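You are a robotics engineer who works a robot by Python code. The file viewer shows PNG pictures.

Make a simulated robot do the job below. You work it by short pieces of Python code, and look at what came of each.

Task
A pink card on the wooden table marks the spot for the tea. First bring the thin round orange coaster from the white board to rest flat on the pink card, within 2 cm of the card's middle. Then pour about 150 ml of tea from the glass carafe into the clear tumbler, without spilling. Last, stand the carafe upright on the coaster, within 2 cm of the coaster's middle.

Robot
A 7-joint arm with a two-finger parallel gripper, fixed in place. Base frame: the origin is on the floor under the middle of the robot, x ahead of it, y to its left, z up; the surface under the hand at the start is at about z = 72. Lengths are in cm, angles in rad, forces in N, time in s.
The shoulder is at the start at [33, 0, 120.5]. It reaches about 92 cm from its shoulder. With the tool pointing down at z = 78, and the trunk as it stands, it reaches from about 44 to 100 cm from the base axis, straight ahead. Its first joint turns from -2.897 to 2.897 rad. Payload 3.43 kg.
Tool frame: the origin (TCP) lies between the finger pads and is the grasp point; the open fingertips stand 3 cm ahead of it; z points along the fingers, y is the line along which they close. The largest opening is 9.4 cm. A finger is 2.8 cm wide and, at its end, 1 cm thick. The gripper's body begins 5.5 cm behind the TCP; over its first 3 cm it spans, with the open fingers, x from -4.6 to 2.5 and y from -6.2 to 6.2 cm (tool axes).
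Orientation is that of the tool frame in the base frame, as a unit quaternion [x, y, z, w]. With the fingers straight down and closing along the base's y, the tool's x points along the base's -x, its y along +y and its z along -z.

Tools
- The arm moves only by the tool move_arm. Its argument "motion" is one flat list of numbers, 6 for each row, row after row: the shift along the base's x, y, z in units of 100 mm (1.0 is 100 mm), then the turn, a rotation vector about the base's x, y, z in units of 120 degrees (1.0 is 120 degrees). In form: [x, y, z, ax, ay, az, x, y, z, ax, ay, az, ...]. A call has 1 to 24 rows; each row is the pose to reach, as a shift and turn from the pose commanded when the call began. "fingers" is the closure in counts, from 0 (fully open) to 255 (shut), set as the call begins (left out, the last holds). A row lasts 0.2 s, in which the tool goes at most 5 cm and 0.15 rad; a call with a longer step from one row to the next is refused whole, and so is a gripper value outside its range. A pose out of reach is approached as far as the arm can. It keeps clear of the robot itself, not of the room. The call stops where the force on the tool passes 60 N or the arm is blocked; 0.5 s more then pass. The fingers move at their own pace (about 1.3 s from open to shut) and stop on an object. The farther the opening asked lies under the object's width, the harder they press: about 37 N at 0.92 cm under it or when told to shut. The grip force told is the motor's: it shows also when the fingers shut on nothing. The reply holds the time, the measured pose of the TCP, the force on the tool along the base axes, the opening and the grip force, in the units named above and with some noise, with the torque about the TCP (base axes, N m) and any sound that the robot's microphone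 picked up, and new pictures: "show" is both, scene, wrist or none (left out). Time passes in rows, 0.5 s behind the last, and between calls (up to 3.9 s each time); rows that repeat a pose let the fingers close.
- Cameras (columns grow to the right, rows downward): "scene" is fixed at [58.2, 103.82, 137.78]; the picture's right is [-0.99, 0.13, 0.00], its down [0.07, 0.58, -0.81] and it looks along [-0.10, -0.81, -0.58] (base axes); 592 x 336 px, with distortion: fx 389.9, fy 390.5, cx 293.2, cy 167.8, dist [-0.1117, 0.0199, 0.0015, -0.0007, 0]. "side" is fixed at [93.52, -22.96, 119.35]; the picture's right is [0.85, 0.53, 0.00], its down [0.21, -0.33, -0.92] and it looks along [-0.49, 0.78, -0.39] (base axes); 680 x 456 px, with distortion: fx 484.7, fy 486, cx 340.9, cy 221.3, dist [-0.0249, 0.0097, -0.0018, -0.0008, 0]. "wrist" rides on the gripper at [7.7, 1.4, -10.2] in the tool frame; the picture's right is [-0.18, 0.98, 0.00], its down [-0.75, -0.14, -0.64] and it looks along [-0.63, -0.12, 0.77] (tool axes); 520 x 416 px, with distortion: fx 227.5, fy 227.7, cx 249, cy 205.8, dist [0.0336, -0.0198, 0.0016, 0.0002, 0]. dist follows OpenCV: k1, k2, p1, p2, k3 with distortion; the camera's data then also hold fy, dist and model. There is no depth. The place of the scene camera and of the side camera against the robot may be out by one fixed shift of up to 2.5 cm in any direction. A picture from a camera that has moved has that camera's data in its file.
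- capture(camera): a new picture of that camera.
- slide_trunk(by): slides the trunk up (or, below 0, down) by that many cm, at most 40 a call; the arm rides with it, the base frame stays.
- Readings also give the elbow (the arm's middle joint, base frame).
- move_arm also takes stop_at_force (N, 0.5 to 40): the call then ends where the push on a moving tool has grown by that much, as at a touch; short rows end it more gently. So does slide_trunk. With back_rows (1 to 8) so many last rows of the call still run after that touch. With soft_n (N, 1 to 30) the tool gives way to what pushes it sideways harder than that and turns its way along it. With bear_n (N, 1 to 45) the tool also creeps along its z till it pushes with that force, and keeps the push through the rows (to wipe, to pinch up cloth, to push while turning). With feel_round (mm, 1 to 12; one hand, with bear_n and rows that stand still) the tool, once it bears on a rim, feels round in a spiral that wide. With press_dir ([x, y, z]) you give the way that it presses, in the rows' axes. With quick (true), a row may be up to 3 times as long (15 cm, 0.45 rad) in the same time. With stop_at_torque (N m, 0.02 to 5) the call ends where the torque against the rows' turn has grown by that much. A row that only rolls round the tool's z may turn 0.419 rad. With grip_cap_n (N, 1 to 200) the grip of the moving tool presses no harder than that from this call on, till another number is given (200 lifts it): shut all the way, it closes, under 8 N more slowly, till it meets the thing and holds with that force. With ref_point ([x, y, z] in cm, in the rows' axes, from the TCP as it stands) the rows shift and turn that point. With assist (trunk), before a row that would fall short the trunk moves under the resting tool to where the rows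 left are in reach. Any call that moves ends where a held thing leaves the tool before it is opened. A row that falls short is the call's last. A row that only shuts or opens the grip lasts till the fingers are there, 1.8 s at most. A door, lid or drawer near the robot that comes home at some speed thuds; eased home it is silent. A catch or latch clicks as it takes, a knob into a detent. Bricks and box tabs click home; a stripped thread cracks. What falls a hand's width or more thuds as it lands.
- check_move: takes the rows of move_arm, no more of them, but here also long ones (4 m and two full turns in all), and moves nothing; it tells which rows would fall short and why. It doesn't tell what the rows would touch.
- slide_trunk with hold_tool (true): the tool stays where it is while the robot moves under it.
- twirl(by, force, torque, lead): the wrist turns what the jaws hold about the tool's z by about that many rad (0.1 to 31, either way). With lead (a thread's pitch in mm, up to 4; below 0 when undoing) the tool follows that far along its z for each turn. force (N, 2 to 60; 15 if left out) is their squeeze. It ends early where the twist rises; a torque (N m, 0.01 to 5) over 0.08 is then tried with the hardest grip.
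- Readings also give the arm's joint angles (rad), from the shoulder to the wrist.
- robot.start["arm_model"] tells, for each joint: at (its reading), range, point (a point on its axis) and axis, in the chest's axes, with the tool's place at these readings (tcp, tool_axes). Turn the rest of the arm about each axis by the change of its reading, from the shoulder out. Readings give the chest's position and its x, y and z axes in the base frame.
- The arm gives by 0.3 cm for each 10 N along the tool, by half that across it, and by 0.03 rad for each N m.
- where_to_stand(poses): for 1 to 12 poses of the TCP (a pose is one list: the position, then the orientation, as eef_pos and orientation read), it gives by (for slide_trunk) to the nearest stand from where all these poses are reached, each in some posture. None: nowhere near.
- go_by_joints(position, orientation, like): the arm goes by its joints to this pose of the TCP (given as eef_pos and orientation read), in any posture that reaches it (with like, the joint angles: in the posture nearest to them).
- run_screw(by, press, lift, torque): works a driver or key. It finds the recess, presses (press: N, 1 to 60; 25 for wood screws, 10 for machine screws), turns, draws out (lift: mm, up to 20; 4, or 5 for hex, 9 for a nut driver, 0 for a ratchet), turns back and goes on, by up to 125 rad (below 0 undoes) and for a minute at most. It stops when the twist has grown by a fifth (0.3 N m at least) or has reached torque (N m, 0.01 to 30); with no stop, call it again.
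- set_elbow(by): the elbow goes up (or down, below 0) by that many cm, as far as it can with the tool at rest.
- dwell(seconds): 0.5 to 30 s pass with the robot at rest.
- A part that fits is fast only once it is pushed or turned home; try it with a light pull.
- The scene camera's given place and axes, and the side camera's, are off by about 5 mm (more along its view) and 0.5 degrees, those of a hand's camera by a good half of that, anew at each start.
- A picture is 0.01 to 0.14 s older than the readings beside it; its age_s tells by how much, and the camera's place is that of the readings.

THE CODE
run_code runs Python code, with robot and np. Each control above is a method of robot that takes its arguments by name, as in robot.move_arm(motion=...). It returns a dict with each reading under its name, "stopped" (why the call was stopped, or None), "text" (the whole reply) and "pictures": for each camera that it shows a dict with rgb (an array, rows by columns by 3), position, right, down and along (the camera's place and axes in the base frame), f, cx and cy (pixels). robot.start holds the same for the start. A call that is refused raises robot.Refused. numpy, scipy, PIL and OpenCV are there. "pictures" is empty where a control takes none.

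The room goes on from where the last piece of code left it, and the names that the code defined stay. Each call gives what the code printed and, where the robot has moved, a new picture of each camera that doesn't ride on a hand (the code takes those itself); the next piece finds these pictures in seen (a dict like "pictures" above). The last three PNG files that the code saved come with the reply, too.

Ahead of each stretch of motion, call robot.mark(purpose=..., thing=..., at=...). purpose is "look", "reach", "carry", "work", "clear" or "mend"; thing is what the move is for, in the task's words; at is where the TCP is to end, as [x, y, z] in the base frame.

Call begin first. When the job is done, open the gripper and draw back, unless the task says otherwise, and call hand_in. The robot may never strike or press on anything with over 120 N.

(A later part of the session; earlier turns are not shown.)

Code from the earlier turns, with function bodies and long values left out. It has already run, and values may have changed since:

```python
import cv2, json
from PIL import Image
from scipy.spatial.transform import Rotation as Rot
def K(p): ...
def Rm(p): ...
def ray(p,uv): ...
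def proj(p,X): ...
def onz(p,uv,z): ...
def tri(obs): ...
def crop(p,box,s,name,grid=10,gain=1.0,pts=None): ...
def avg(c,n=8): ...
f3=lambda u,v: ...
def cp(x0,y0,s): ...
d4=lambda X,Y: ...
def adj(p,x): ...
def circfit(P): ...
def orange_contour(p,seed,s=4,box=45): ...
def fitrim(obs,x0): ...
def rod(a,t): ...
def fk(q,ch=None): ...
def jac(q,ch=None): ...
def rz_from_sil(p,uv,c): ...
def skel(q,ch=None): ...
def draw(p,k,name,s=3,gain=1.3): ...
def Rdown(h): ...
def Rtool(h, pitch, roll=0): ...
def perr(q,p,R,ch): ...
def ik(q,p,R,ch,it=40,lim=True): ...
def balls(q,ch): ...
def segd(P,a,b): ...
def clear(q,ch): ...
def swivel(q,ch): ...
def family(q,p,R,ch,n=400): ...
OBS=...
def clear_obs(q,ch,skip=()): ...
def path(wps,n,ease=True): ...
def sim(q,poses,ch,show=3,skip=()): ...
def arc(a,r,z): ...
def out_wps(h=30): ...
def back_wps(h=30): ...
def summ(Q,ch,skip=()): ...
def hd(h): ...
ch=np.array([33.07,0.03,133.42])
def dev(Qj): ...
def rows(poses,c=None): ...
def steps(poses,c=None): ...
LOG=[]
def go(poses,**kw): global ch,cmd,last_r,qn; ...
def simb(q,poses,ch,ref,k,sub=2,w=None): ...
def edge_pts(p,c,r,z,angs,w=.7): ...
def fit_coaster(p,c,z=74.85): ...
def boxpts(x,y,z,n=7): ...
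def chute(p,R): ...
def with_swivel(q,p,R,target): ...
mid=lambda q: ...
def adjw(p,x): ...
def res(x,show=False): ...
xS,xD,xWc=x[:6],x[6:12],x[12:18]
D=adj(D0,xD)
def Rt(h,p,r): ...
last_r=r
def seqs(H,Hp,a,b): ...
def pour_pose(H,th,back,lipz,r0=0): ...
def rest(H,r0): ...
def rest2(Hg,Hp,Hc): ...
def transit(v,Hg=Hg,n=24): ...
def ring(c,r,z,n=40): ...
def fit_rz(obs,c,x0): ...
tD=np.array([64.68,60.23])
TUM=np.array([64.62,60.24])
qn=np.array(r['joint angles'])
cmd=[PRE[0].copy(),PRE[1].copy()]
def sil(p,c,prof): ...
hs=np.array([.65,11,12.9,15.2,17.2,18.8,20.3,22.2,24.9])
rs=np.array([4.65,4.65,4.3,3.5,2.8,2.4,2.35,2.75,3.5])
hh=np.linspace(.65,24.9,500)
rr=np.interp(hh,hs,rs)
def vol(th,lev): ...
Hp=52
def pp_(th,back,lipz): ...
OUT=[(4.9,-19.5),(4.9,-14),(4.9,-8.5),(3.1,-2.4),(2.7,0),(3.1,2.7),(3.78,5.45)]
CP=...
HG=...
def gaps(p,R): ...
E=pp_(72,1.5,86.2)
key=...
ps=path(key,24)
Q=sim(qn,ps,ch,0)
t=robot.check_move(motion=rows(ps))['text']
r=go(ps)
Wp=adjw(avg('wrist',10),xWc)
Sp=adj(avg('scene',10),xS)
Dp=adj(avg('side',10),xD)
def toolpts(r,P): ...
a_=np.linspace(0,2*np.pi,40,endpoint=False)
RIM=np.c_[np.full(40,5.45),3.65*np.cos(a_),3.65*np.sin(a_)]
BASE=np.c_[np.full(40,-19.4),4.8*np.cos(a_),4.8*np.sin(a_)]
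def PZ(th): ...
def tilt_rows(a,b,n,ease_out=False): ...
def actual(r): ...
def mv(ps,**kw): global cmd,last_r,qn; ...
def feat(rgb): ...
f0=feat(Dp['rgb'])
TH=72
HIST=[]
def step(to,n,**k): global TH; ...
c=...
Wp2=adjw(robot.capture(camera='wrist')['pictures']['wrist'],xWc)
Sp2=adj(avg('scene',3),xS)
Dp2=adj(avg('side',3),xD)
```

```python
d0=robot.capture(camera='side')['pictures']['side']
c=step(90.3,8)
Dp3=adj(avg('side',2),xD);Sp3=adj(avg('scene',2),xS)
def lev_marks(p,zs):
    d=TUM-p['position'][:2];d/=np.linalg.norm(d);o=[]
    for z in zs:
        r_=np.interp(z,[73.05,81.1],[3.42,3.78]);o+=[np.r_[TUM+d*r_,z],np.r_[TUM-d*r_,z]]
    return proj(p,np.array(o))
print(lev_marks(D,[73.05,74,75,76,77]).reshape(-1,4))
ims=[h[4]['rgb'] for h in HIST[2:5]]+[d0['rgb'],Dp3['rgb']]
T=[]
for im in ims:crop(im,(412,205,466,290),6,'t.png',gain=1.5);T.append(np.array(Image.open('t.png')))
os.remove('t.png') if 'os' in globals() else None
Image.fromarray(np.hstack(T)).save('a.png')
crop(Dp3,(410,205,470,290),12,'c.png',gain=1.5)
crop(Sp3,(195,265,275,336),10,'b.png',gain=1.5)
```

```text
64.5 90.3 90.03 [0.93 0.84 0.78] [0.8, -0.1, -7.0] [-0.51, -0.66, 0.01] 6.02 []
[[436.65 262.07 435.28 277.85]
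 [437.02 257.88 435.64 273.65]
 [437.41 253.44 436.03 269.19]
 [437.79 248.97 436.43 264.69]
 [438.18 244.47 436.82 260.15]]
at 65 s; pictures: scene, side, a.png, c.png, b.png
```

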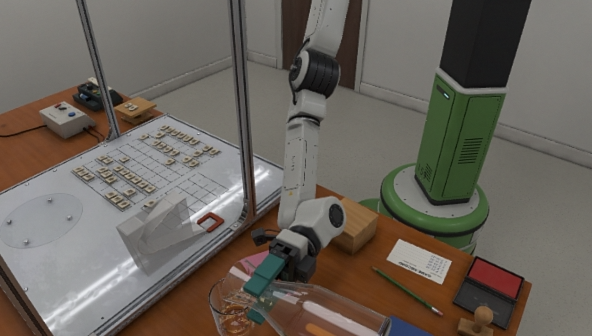

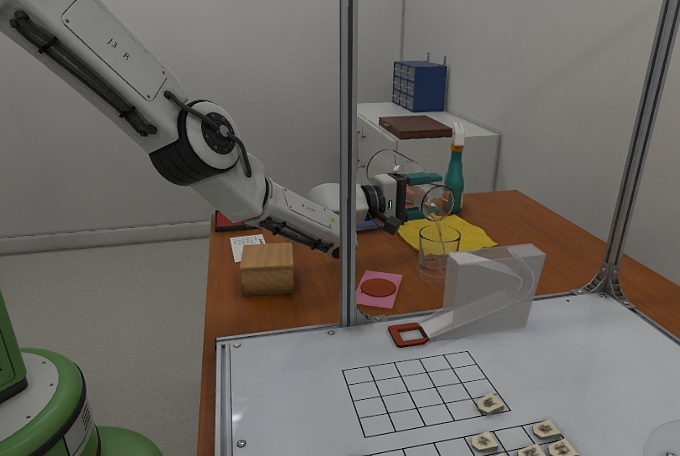

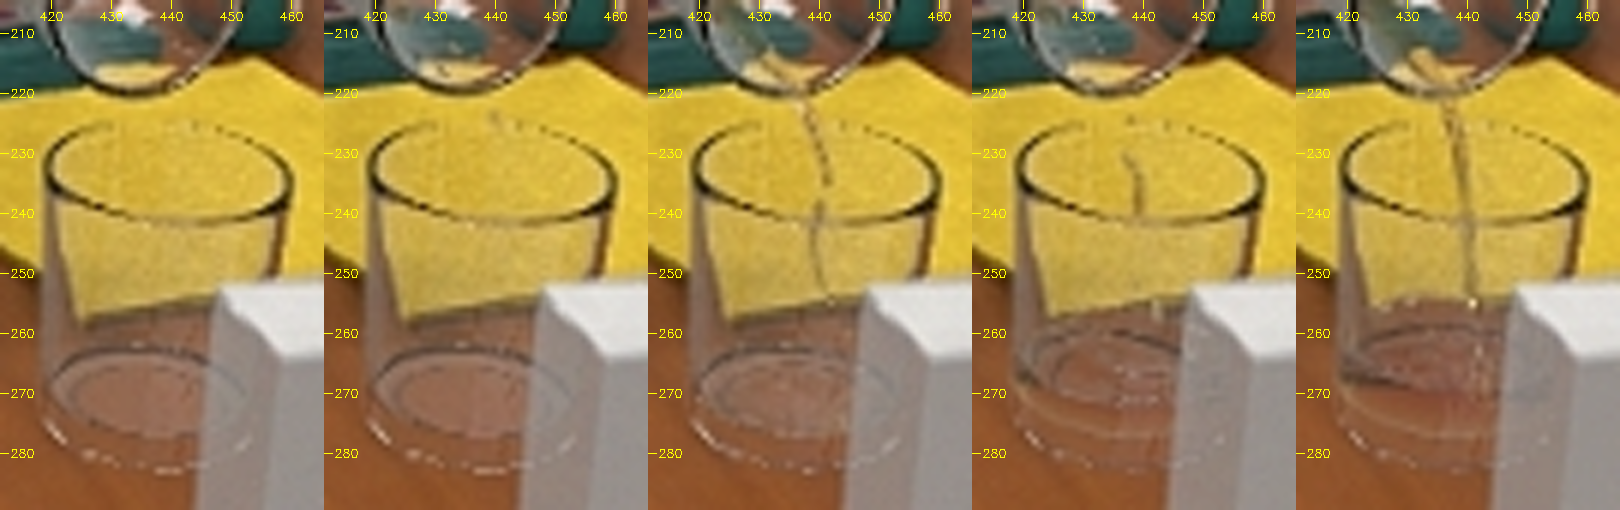

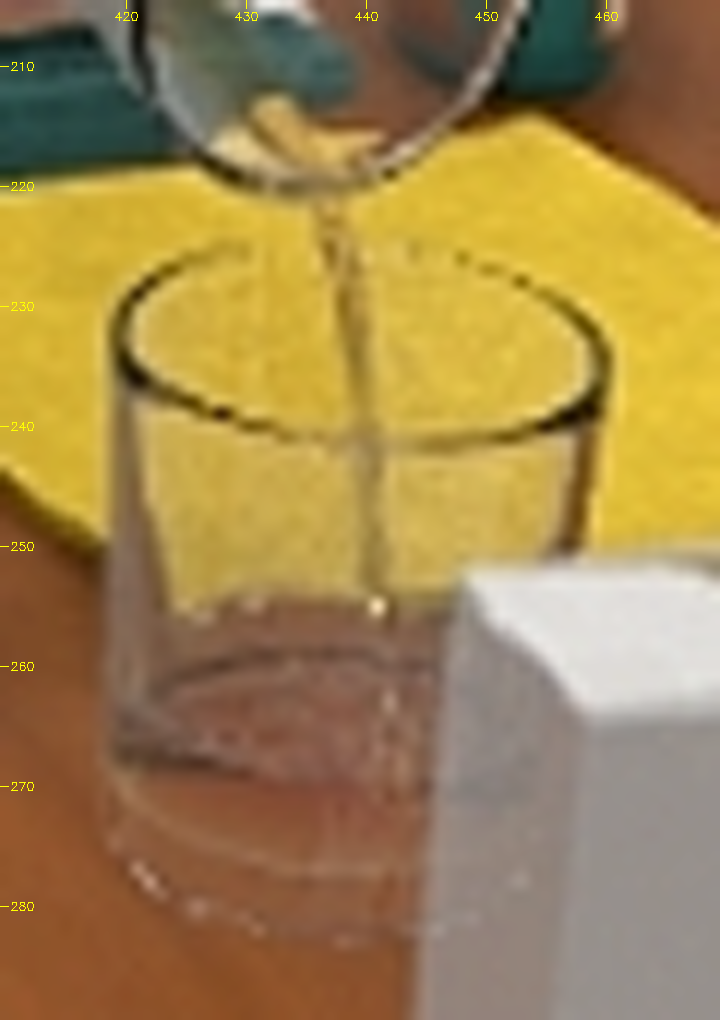

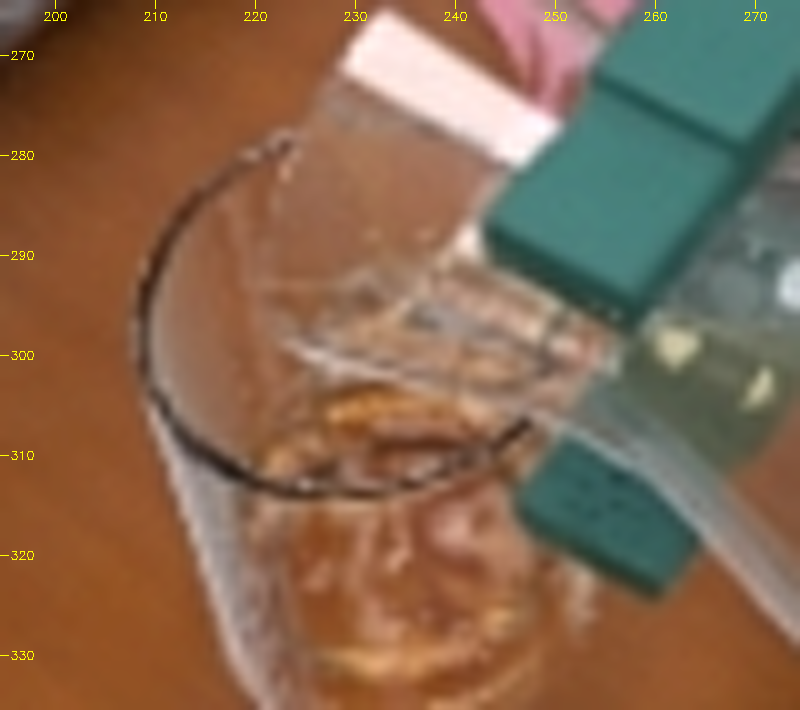

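```python
rin=lambda z:np.interp(z,[73.05,81.1],[3.40,3.77])
def Vt(z):
    zz=np.linspace(73.07,z,50);return np.trapezoid(np.pi*rin(zz)**2,zz)
zs_=np.linspace(74.5,78.2,38);far_=[]
for z in zs_:
    U=proj(D,ring(tD,rin(z),z,720));U=U[(U[:,1]<U[:,1].mean())&(U[:,0]>428.5)&(U[:,0]<435.5)];far_.append(U[:,1].mean())
def level(rgb):
    g=rgb[242:260,429:436,1].astype(float).mean(1);hi=g[:3].max();lo=g[-3:].mean();th=(hi+lo)/2
    i=np.where((g[:-1]>=th)&(g[1:]<th))[0][-1];v=242+i+(g[i]-th)/(g[i]-g[i+1]);z=np.interp(-v,-np.array(far_),zs_);return round(v,2),round(z,2),round(Vt(z))
print('before',level(Dp3['rgb']))
d1_=avg('side',2);l=level(d1_['rgb']);print('settled',l)
assert 85<l[2]<135
to=TH+min((148-l[2])/23.5,2.3);print(to)
c=step(to,7)
Dp4=adj(avg('side',2),xD);print(level(Dp4['rgb']))
T=[]
for im in (d1_['rgb'],Dp4['rgb']):crop(im,(412,205,466,290),11,'a.png',gain=1.5);T.append(np.array(Image.open('a.png')))
Image.fromarray(np.hstack(T)).save('a.png')
```

```text
before (np.float64(253.94), np.float64(74.9), 68)
settled (np.float64(249.74), np.float64(75.85), 105)
92.12978723404255
70.5 92.12978723404255 91.95 [0.87 0.74 0.69] [-0.3, -0.1, -7.8] [-0.49, -0.61, 0.04] 6.02 []
(np.float64(248.1), np.float64(76.21), 119)
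at 71 s; pictures: scene, side, a.png
```

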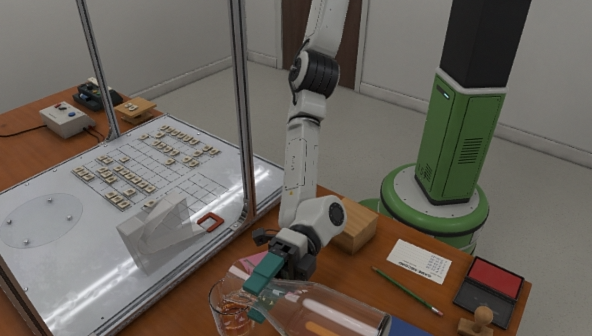

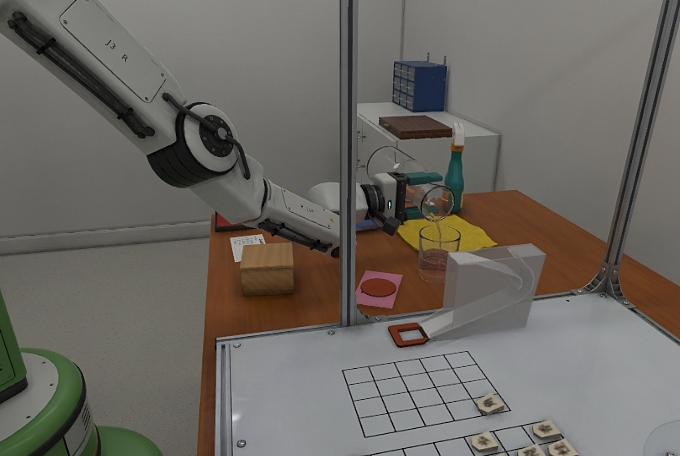

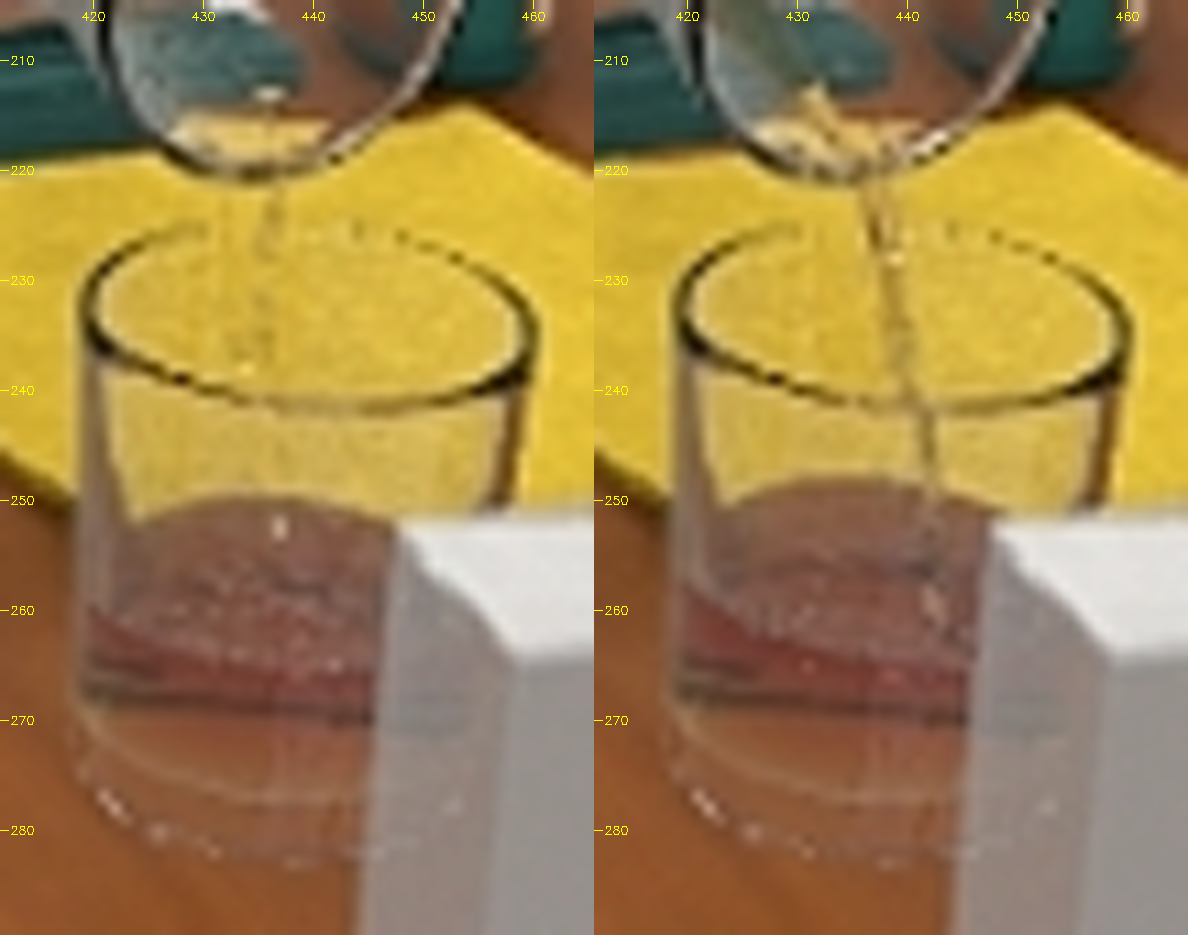

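```python
d2_=avg('side',3);print('level',level(d2_['rgb']))
r=robot.dwell(seconds=2);print(r['text'])
d3_=avg('side',4);print('level',level(d3_['rgb']))
T=[]
for im in (d2_['rgb'],d3_['rgb']):crop(im,(412,205,466,290),11,'a.png',gain=1.5);T.append(np.array(Image.open('a.png')))
Image.fromarray(np.hstack(T)).save('a.png')
Wq=adjw(avg('wrist',3),xWc);crop(Wq,(100,0,520,270),3,'b.png',grid=20,gain=1.5,pts=proj(Wq,toolpts(r,RIM)))
```

```text
level (np.float64(244.59), np.float64(76.99), 150)
time_s: 76.7
eef_pos: [59.29, 64.48, 86.79]
orientation: [-0.664, 0.244, -0.218, 0.672]
contact_force: [1.1, 0.3, -5.7]
mean force: [0.2, 0.06, -6.48]
wrist_torque: [-0.48, -0.54, 0.02]
opening: 6.02
finger_force: 34.8
joint angles: [-0.962, 0.586, -0.78, 0.492, -1.918, -0.726, 1.009]
elbow: [43.89, 20.09, 104.03]
trunk travel left (down, up): [-53.0, 8.0]
chest position: [33.02, 0.05, 133.48]
chest axes: [[1.0, 0.0, -0.0002], [0.0, 1.0, -0.0003], [0.0002, 0.0003, 1.0]]
level (np.float64(244.82), np.float64(76.94), 148)
at 78 s; pictures: scene, side, a.png, b.png
```

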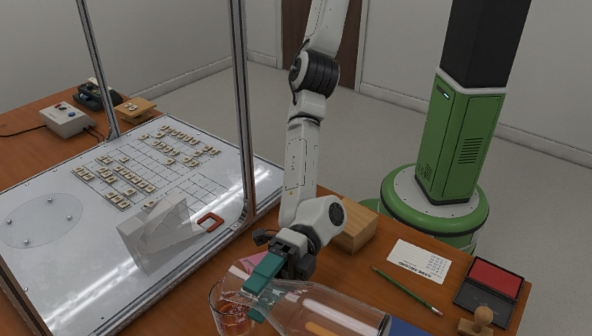

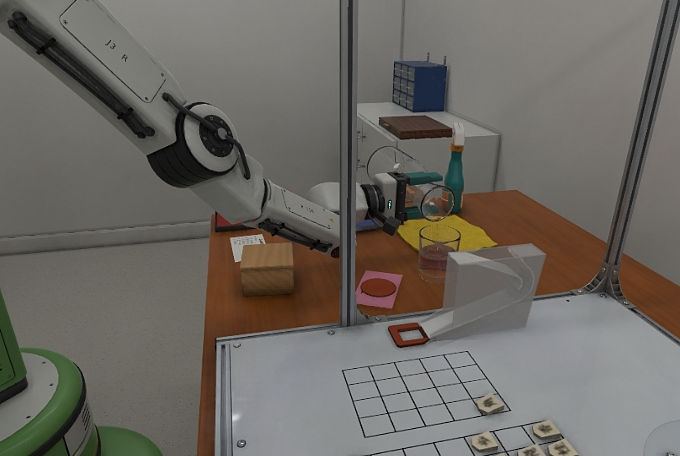

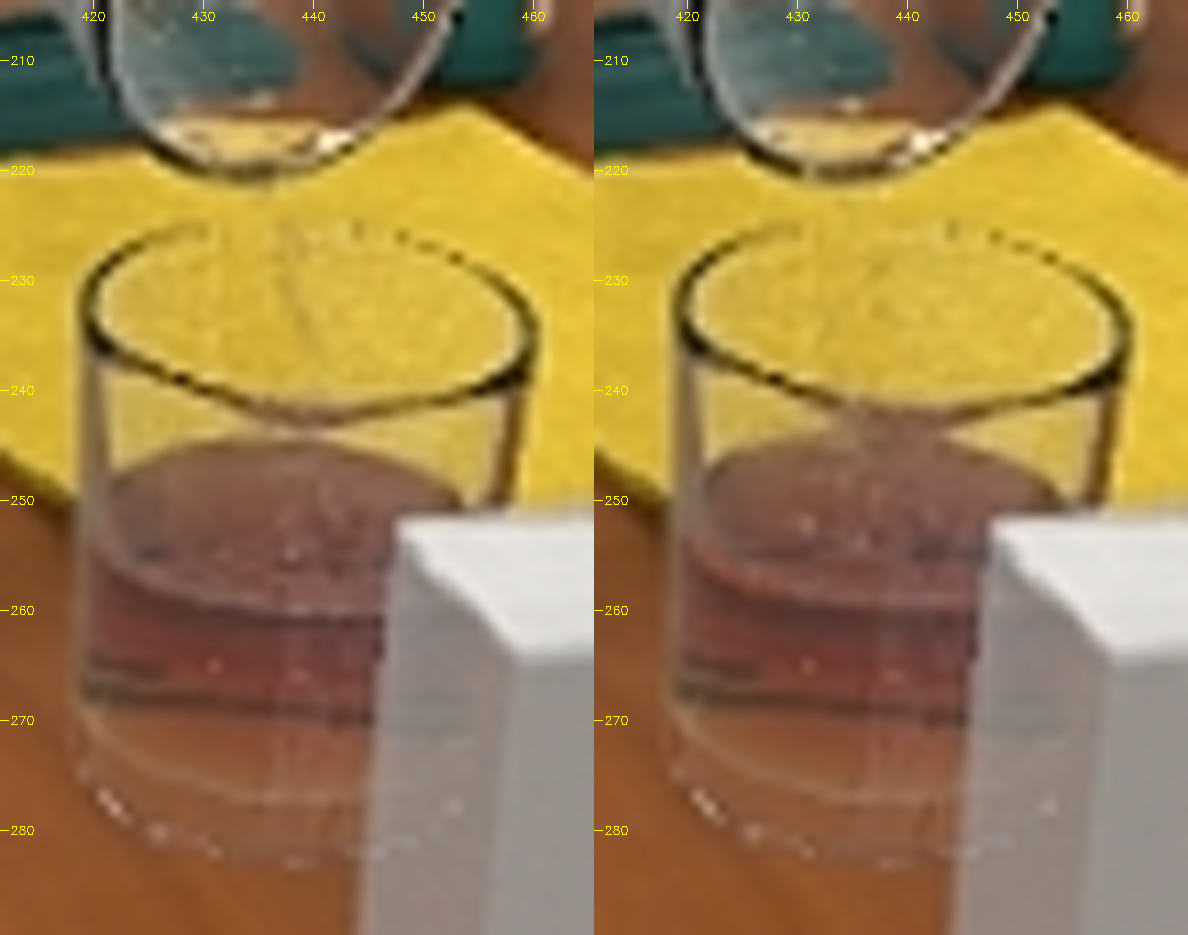

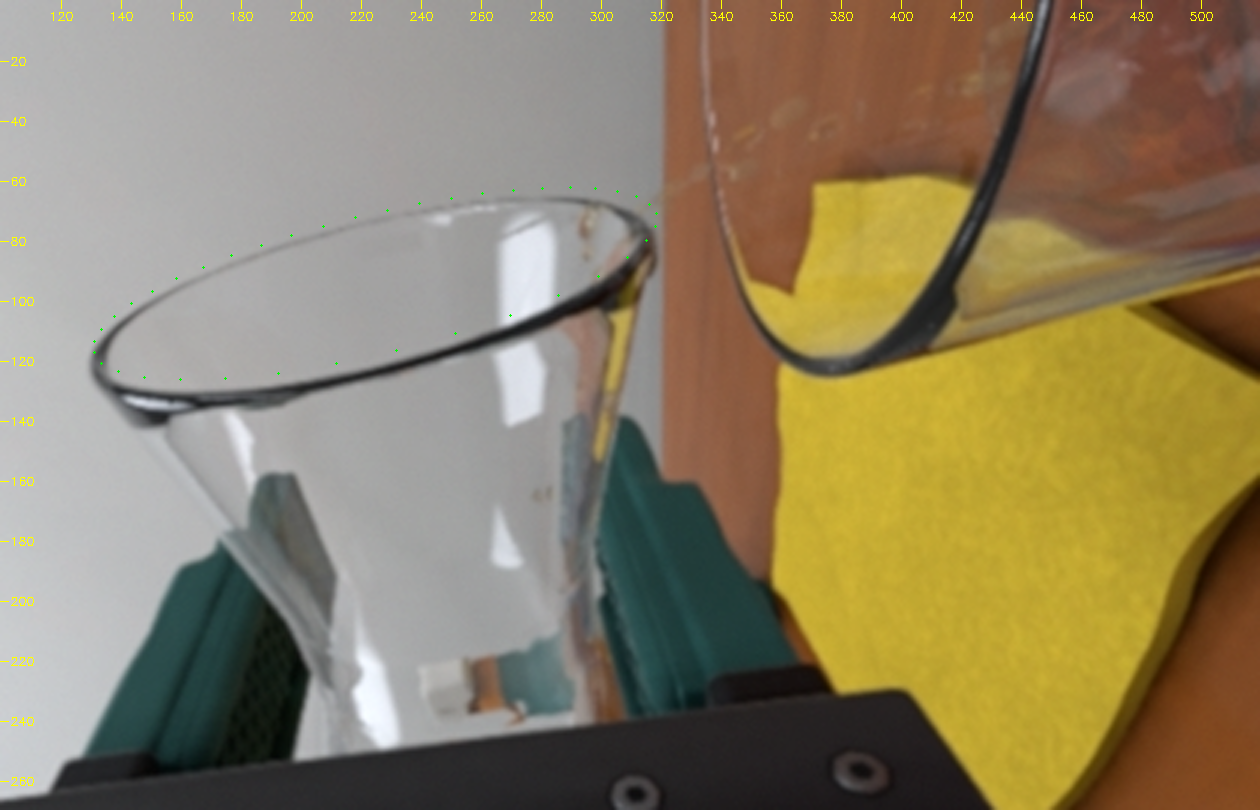

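```python
r=mv(tilt_rows(TH,72,9));TH=72;print(r['eef_pos'],actual(r))
Dz=adj(avg('side',6),xD)
# coaster on the card, from the side camera: orange against pink
c=cv2.resize(Dz['rgb'][268:308,352:404],None,fx=6,fy=6,interpolation=cv2.INTER_CUBIC).astype(float)
m=((c[...,1]<.5*c[...,0])&(c[...,2]<.4*c[...,0])&(c[...,1]<np.median(c[110:130,140:170,1])+14)).astype(np.uint8)
m=cv2.morphologyEx(m,cv2.MORPH_OPEN,np.ones((15,15),np.uint8));n_,l_=cv2.connectedComponents(m);m=(l_==l_[120,156]).astype(np.uint8)
ct=(max(cv2.findContours(m,cv2.RETR_EXTERNAL,cv2.CHAIN_APPROX_NONE)[0],key=len)[:,0]+.5)/6-.5+[352,268]
print('coaster',circfit(onz(Dz,ct,72.35)))
CO2=np.array([57.35,49.0]);Hc=40
HOV=(np.r_[CO2,93.2],Rt(Hc,90,-180))
key=[tuple(cmd),(np.array([56,63.8,92.3]),Rt(52,90,-180+55)),(np.array([53.3,60.3,95.8]),Rt(50,90,-180+30)),(np.array([53.3,55,95.8]),Rt(46,90,-180+8)),(np.r_[CO2-[.9,-.9],94.6],Rt(41,90,-180)),HOV]
ps=path(key,24);print(steps(ps));Q=sim(qn,ps,ch,0);sm=summ(Q,ch,('carafe','cartop','tumbler'));print(*sm,Q[-1])
gp=np.array([gaps(*p) for p in ps]);print(gp[::2].tolist())
t=robot.check_move(motion=rows(ps))['text'];print(t)
assert 'every row' in t and gp[:,:2].min()>2 and sm[0][0]>3
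robot.mark(purpose='carry',thing='glass carafe onto the coaster',at=[57.35,49.0,91.9])
r=go(ps)
Wh=adjw(avg('wrist',8),xWc);Sh=adj(avg('scene',8),xS);Dh=adj(avg('side',8),xD)
crop(Wh,(100,30,400,270),3,'a.png',grid=20,gain=1.5,pts=proj(Wh,toolpts(r,RIM)))
crop(Sh,(190,160,340,336),6,'b.png',gain=1.5,pts=proj(Sh,np.vstack([toolpts(r,RIM),toolpts(r,BASE)])))
crop(Dh,(330,130,480,315),6,'c.png',gain=1.5,pts=proj(Dh,np.vstack([toolpts(r,RIM),toolpts(r,BASE)])))
```

```text
[58.54, 65.09, 88.05] 72.24570043686963
coaster (array([57.41, 49.04]), np.float64(3.3359141650675372), np.float64(0.05616175304651856))
(np.float64(2.01), 0.07)
(np.float64(5.5), 'body') 21.3 (np.float64(3.4), 'box', 'wrist') lim [1.9  1.16 1.82 0.54 0.98 1.3  1.66] dq 0.14 [-0.81  0.01 -0.49  1.39 -1.81 -0.62 -1.27]
[[5.1, 2.9, 77.3], [6.7, 4.5, 77.3], [8.4, 6.5, 77.2], [9.0, 7.9, 77.0], [9.1, 9.4, 76.9], [8.7, 10.7, 76.8], [7.4, 11.3, 76.2], [5.8, 11.9, 75.8], [4.7, 12.8, 75.7], [4.2, 13.7, 75.8], [4.1, 13.5, 75.2], [4.4, 12.3, 74.1]]
every row is in reach
time_s: 89.6 | eef_pos: [57.3, 49.21, 93.28] | orientation: [0.664, 0.241, 0.665, -0.242] | contact_force: [0.3, 0.6, -7.0] | wrist_torque: [0.02, 0.0, 0.03] | opening: 6.02 | finger_force: 34.9 | joint angles: [-0.857, 0.01, -0.442, 1.386, -1.82, -0.625, -1.264] | elbow: [34.13, 3.82, 96.52] | joints allow a turn about the tool's z of: [4.189, -1.745] |  chest [33.11, 0.01, 133.59]
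["joints allow a turn about the tool's z of: [4.189, -1.745]"]
err [-0.05  0.21  0.08] [ 0.1  -0.05 -0.05] swivel -179 5.6 body 23.8 26.7
at 90 s; pictures: scene, side, a.png, b.png, c.png
```

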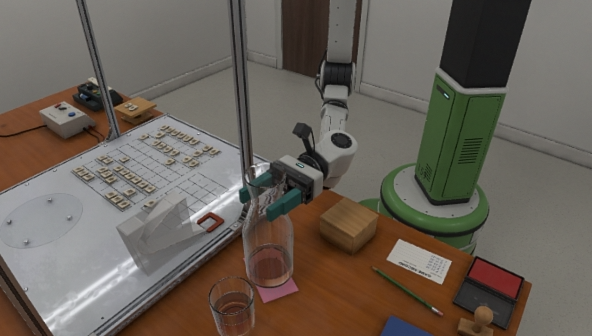

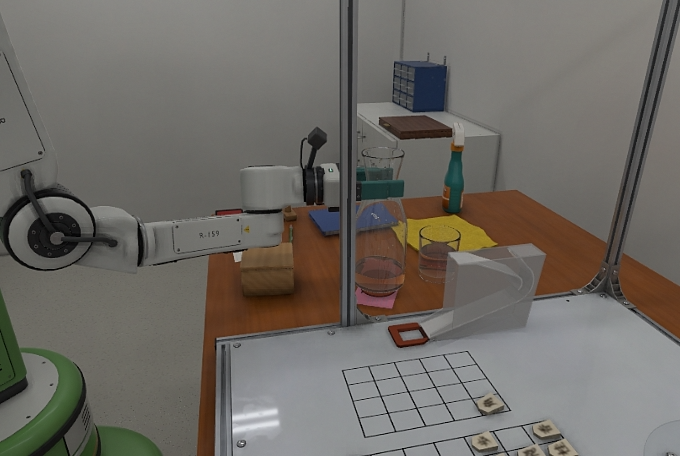

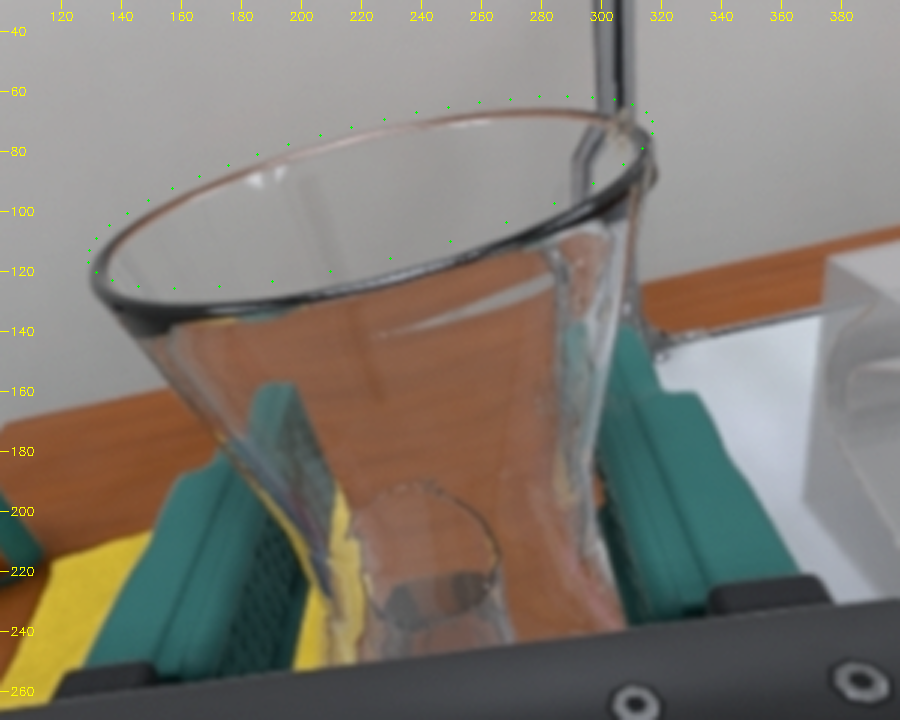

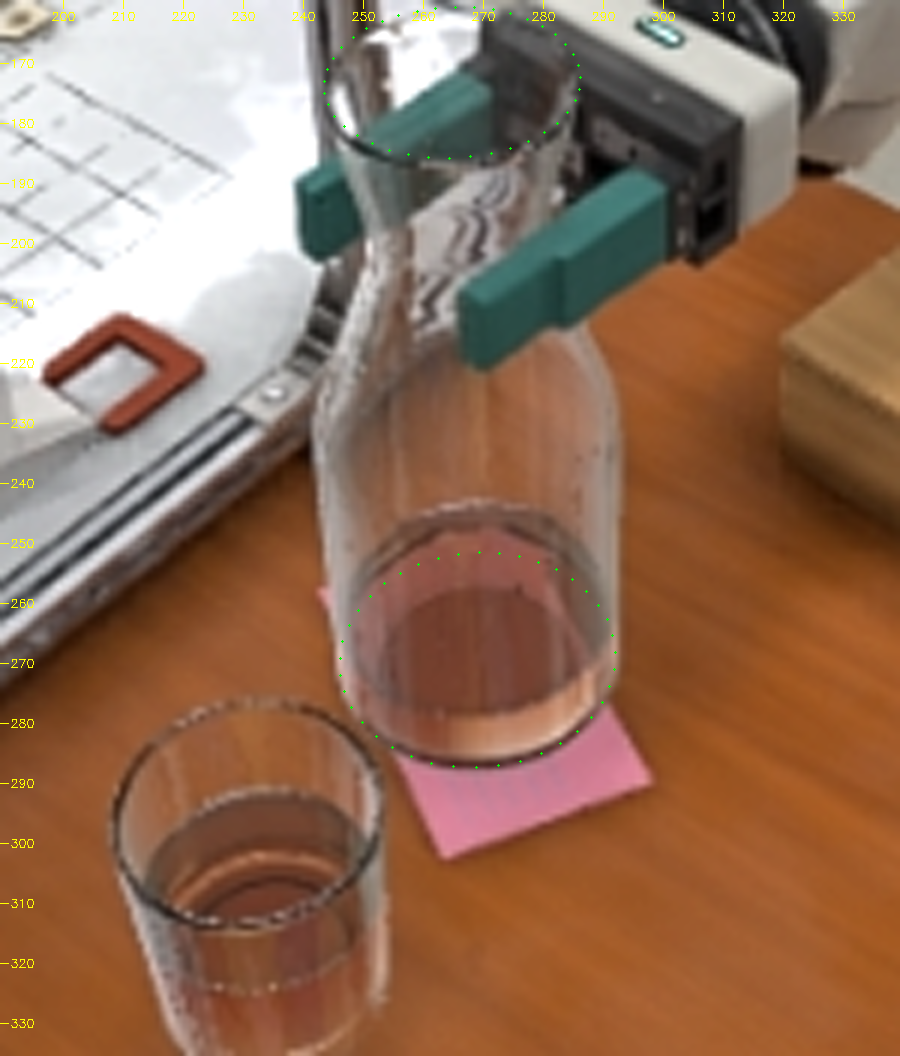

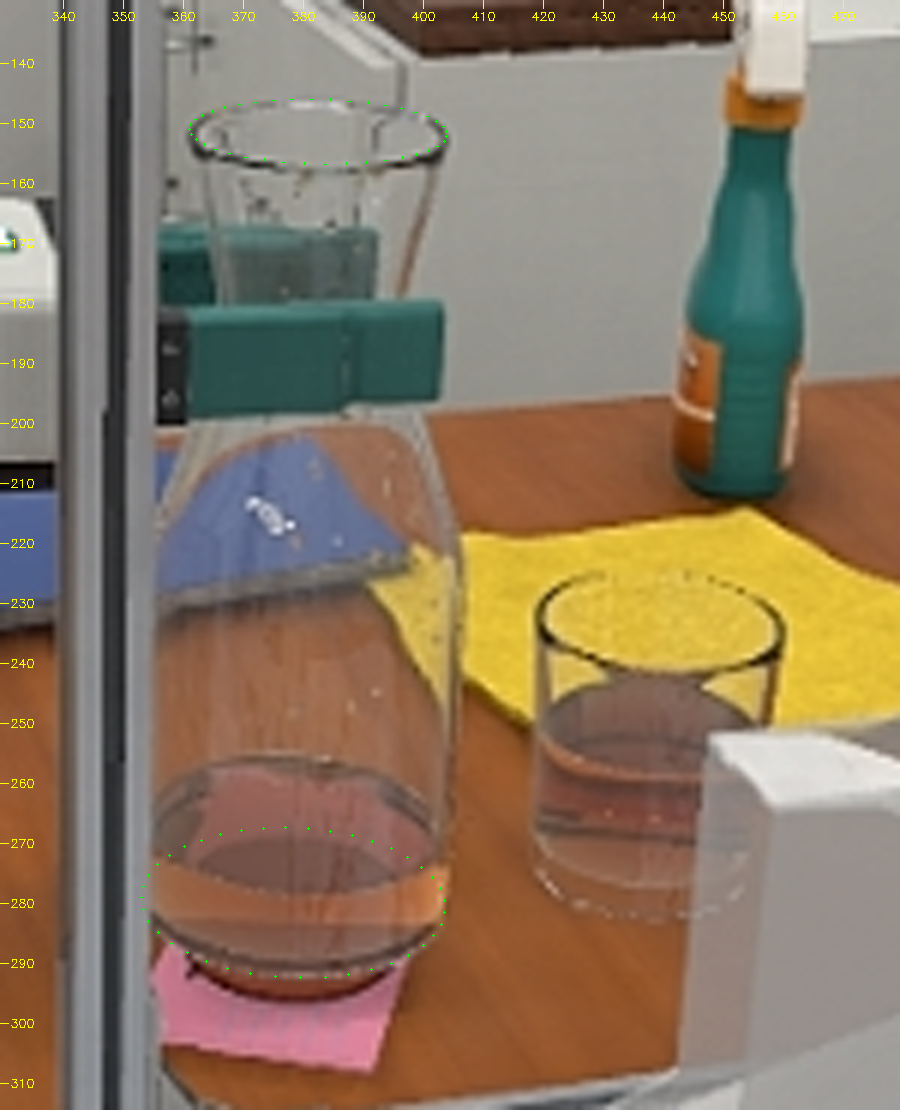

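```python
RP=HOV[1];CO3=np.array([57.38,48.93])
ps=[(np.r_[CO3,z],RP) for z in [92.85,92.55,92.3]+list(np.arange(92.15,91.1,-.08))]
r=robot.move_arm(motion=rows(ps),stop_at_force=5.5);print(r['text']);qn=np.array(r['joint angles']);rd=r
Sh=adj(avg('scene',8),xS);Dh=adj(avg('side',8),xD)
crop(Sh,(200,230,320,336),8,'b.png',gain=1.5,pts=proj(Sh,ring(CO2,4.8,72.5)))
crop(Dh,(340,230,470,315),8,'c.png',gain=1.5,pts=proj(Dh,ring(CO2,4.8,72.5)))
```

```text
time_s: 91.8
eef_pos: [57.44, 48.96, 92.08]
orientation: [0.665, 0.24, 0.665, -0.243]
contact_force: [1.3, 0.9, -2.2]
wrist_torque: [0.1, 0.08, -0.04]
opening: 5.97
finger_force: 35.4
joint angles: [-0.85, 0.01, -0.438, 1.354, -1.866, -0.621, -1.204]
elbow: [34.18, 3.88, 96.53]
joints allow a turn about the tool's z of: [4.189, -1.745]
trunk travel left (down, up): [-53.1, 7.9]
chest position: [33.1, -0.0, 133.59]
chest axes: [[1.0, 0.0, -0.0002], [0.0, 1.0, -0.0002], [0.0002, 0.0002, 1.0]]
stopped in row 9: the force on the tool changed by as much as was asked; the commanded pose now lies on the row's line, as far along as the tool got
at 92 s; pictures: scene, side, b.png, c.png
```

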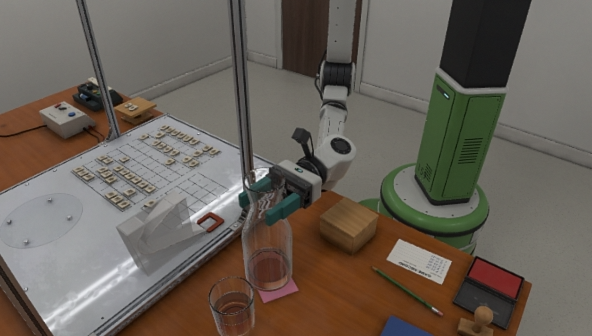

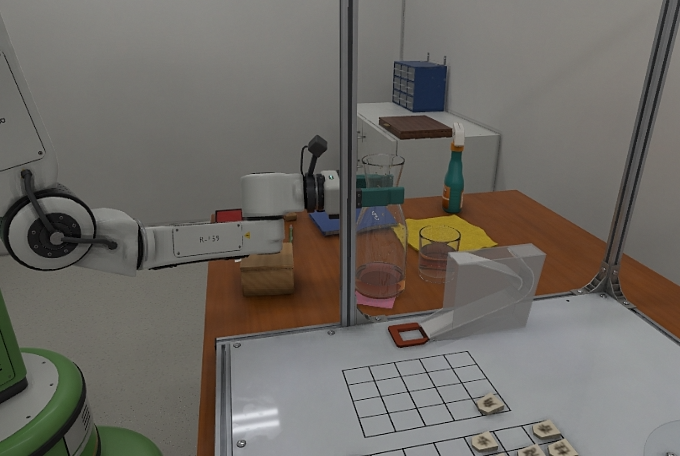

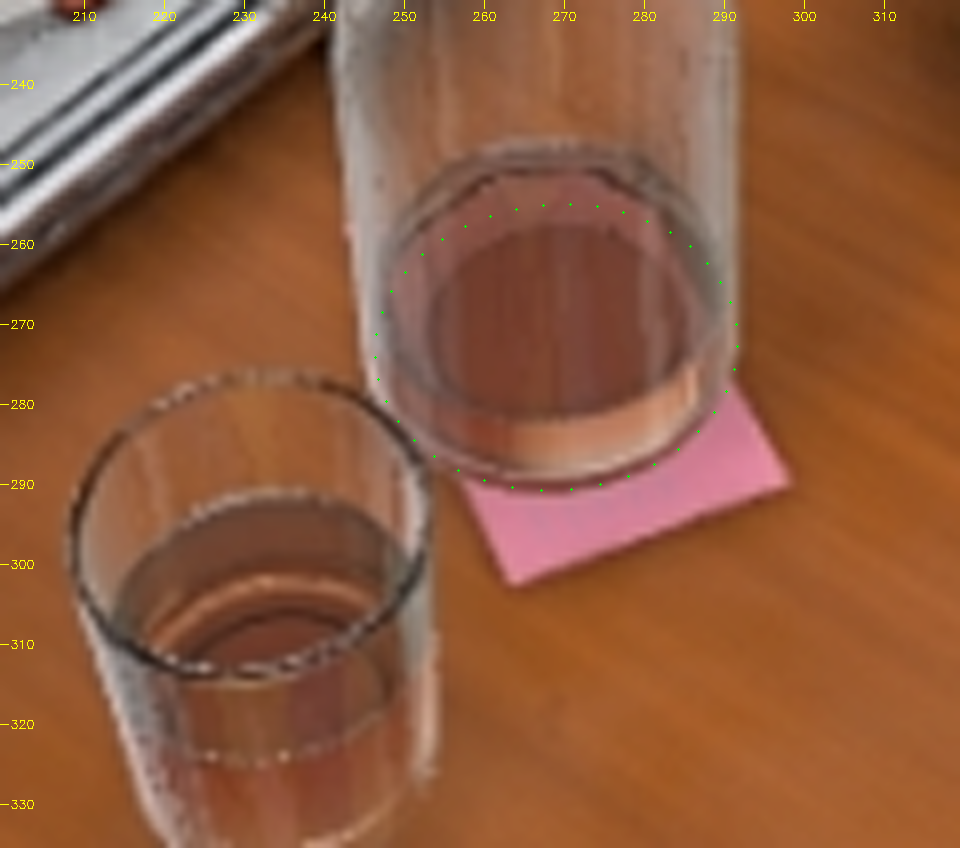

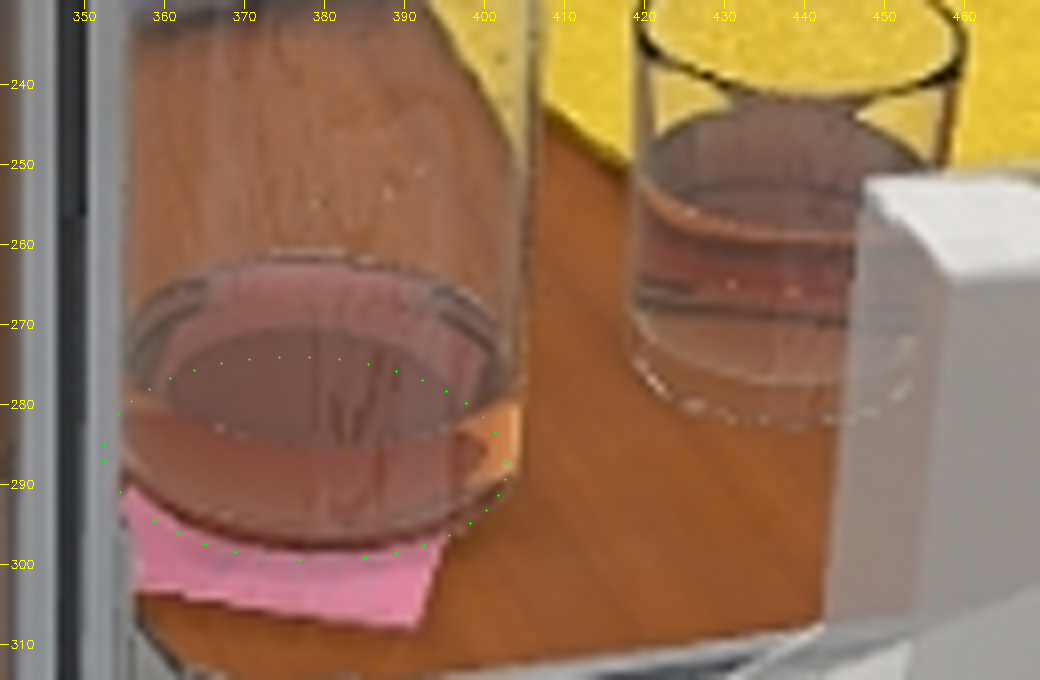

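```python
cmd=[np.r_[CO3,92.05],RP.copy()]
robot.mark(purpose='clear',thing='glass carafe',at=[46.7,40.3,97.0])
r=go([(np.r_[CO3,91.98],RP)]*2,fingers=0)
assert r['opening']>9
OBS['carafe']=(CO2,5,86.4);OBS['cartop']=(CO2,3.8,97.4)
p0=cmd[0]
ps=path([tuple(cmd),(p0-hd(40)*6+[0,0,.8],RP),(p0-hd(40)*14+[0,.4,5],Rt(42,84,-180))],12)
Q=sim(qn,ps,ch,3);t=robot.check_move(motion=rows(ps))['text'];print(t);assert 'every row' in t
r=go(ps)
Se=adj(avg('scene',12),xS);De=adj(avg('side',12),xD);We=adjw(avg('wrist',8),xWc)
crop(Se,(190,160,340,336),6,'b.png',gain=1.5,pts=proj(Se,np.vstack([ring(CO2,4.8,72.5),ring(CO2,3.65,97.3)])))
crop(De,(330,130,480,315),7,'c.png',gain=1.5)
crop(We,(0,0,520,300),3,'a.png',gain=1.4,grid=20)
```

```text
time_s: 93.4 | eef_pos: [57.35, 48.99, 92.07] | orientation: [0.664, 0.241, 0.664, -0.243] | contact_force: [0.0, 0.6, -0.9] | wrist_torque: [0.03, 0.03, 0.02] | opening: 9.38 | finger_force: 0.0 | joint angles: [-0.85, 0.009, -0.438, 1.354, -1.869, -0.621, -1.203] | elbow: [34.18, 3.88, 96.53] | joints allow a turn about the tool's z of: [4.189, -1.745] |  chest [33.09, -0.01, 133.6]
["joints allow a turn about the tool's z of: [4.189, -1.745]"]
err [-0.03  0.06  0.09] [0.15 0.06 0.05] swivel -179 5.5 body 24.8 26.7
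  [55.  46.9 92.2] [-0.85 -0.07 -0.44  1.44 -1.88 -0.63 -1.24] 177 6.0 body 24.9 24.5 0.0 cartop finger 
  [51.8 44.3 93.1] [-0.86 -0.17 -0.46  1.56 -1.85 -0.64 -1.31] 172 6.4 finger 25.1 21.8 2.4 cartop finger 
  [48.7 41.9 95. ] [-0.85 -0.28 -0.51  1.72 -1.72 -0.64 -1.5 ] 166 6.7 finger 24.5 19.4 5.4 cartop finger 
  [46.7 40.3 97. ] [-0.85 -0.34 -0.56  1.83 -1.62 -0.66 -1.66] 162 7.5 finger 24.0 18.0 7.7 cartop finger 
every row is in reach
time_s: 96.2 | eef_pos: [46.63, 40.4, 96.98] | orientation: [0.694, 0.265, 0.626, -0.239] | contact_force: [0.2, -0.8, 0.5] | wrist_torque: [0.02, 0.04, 0.03] | opening: 9.38 | finger_force: 0.1 | joint angles: [-0.843, -0.335, -0.567, 1.826, -1.621, -0.661, -1.653] | elbow: [25.26, -5.48, 97.38] | joints allow a turn about the tool's z of: [4.538, -2.269] |  chest [33.09, -0.01, 133.6]
["joints allow a turn about the tool's z of: [4.538, -2.269]"]
err [-0.03  0.07  0.  ] [ 0.07 -0.08 -0.2 ] swivel 163 7.6 finger 24.0 18.1
at 96 s; pictures: scene, side, b.png, c.png, a.png
```

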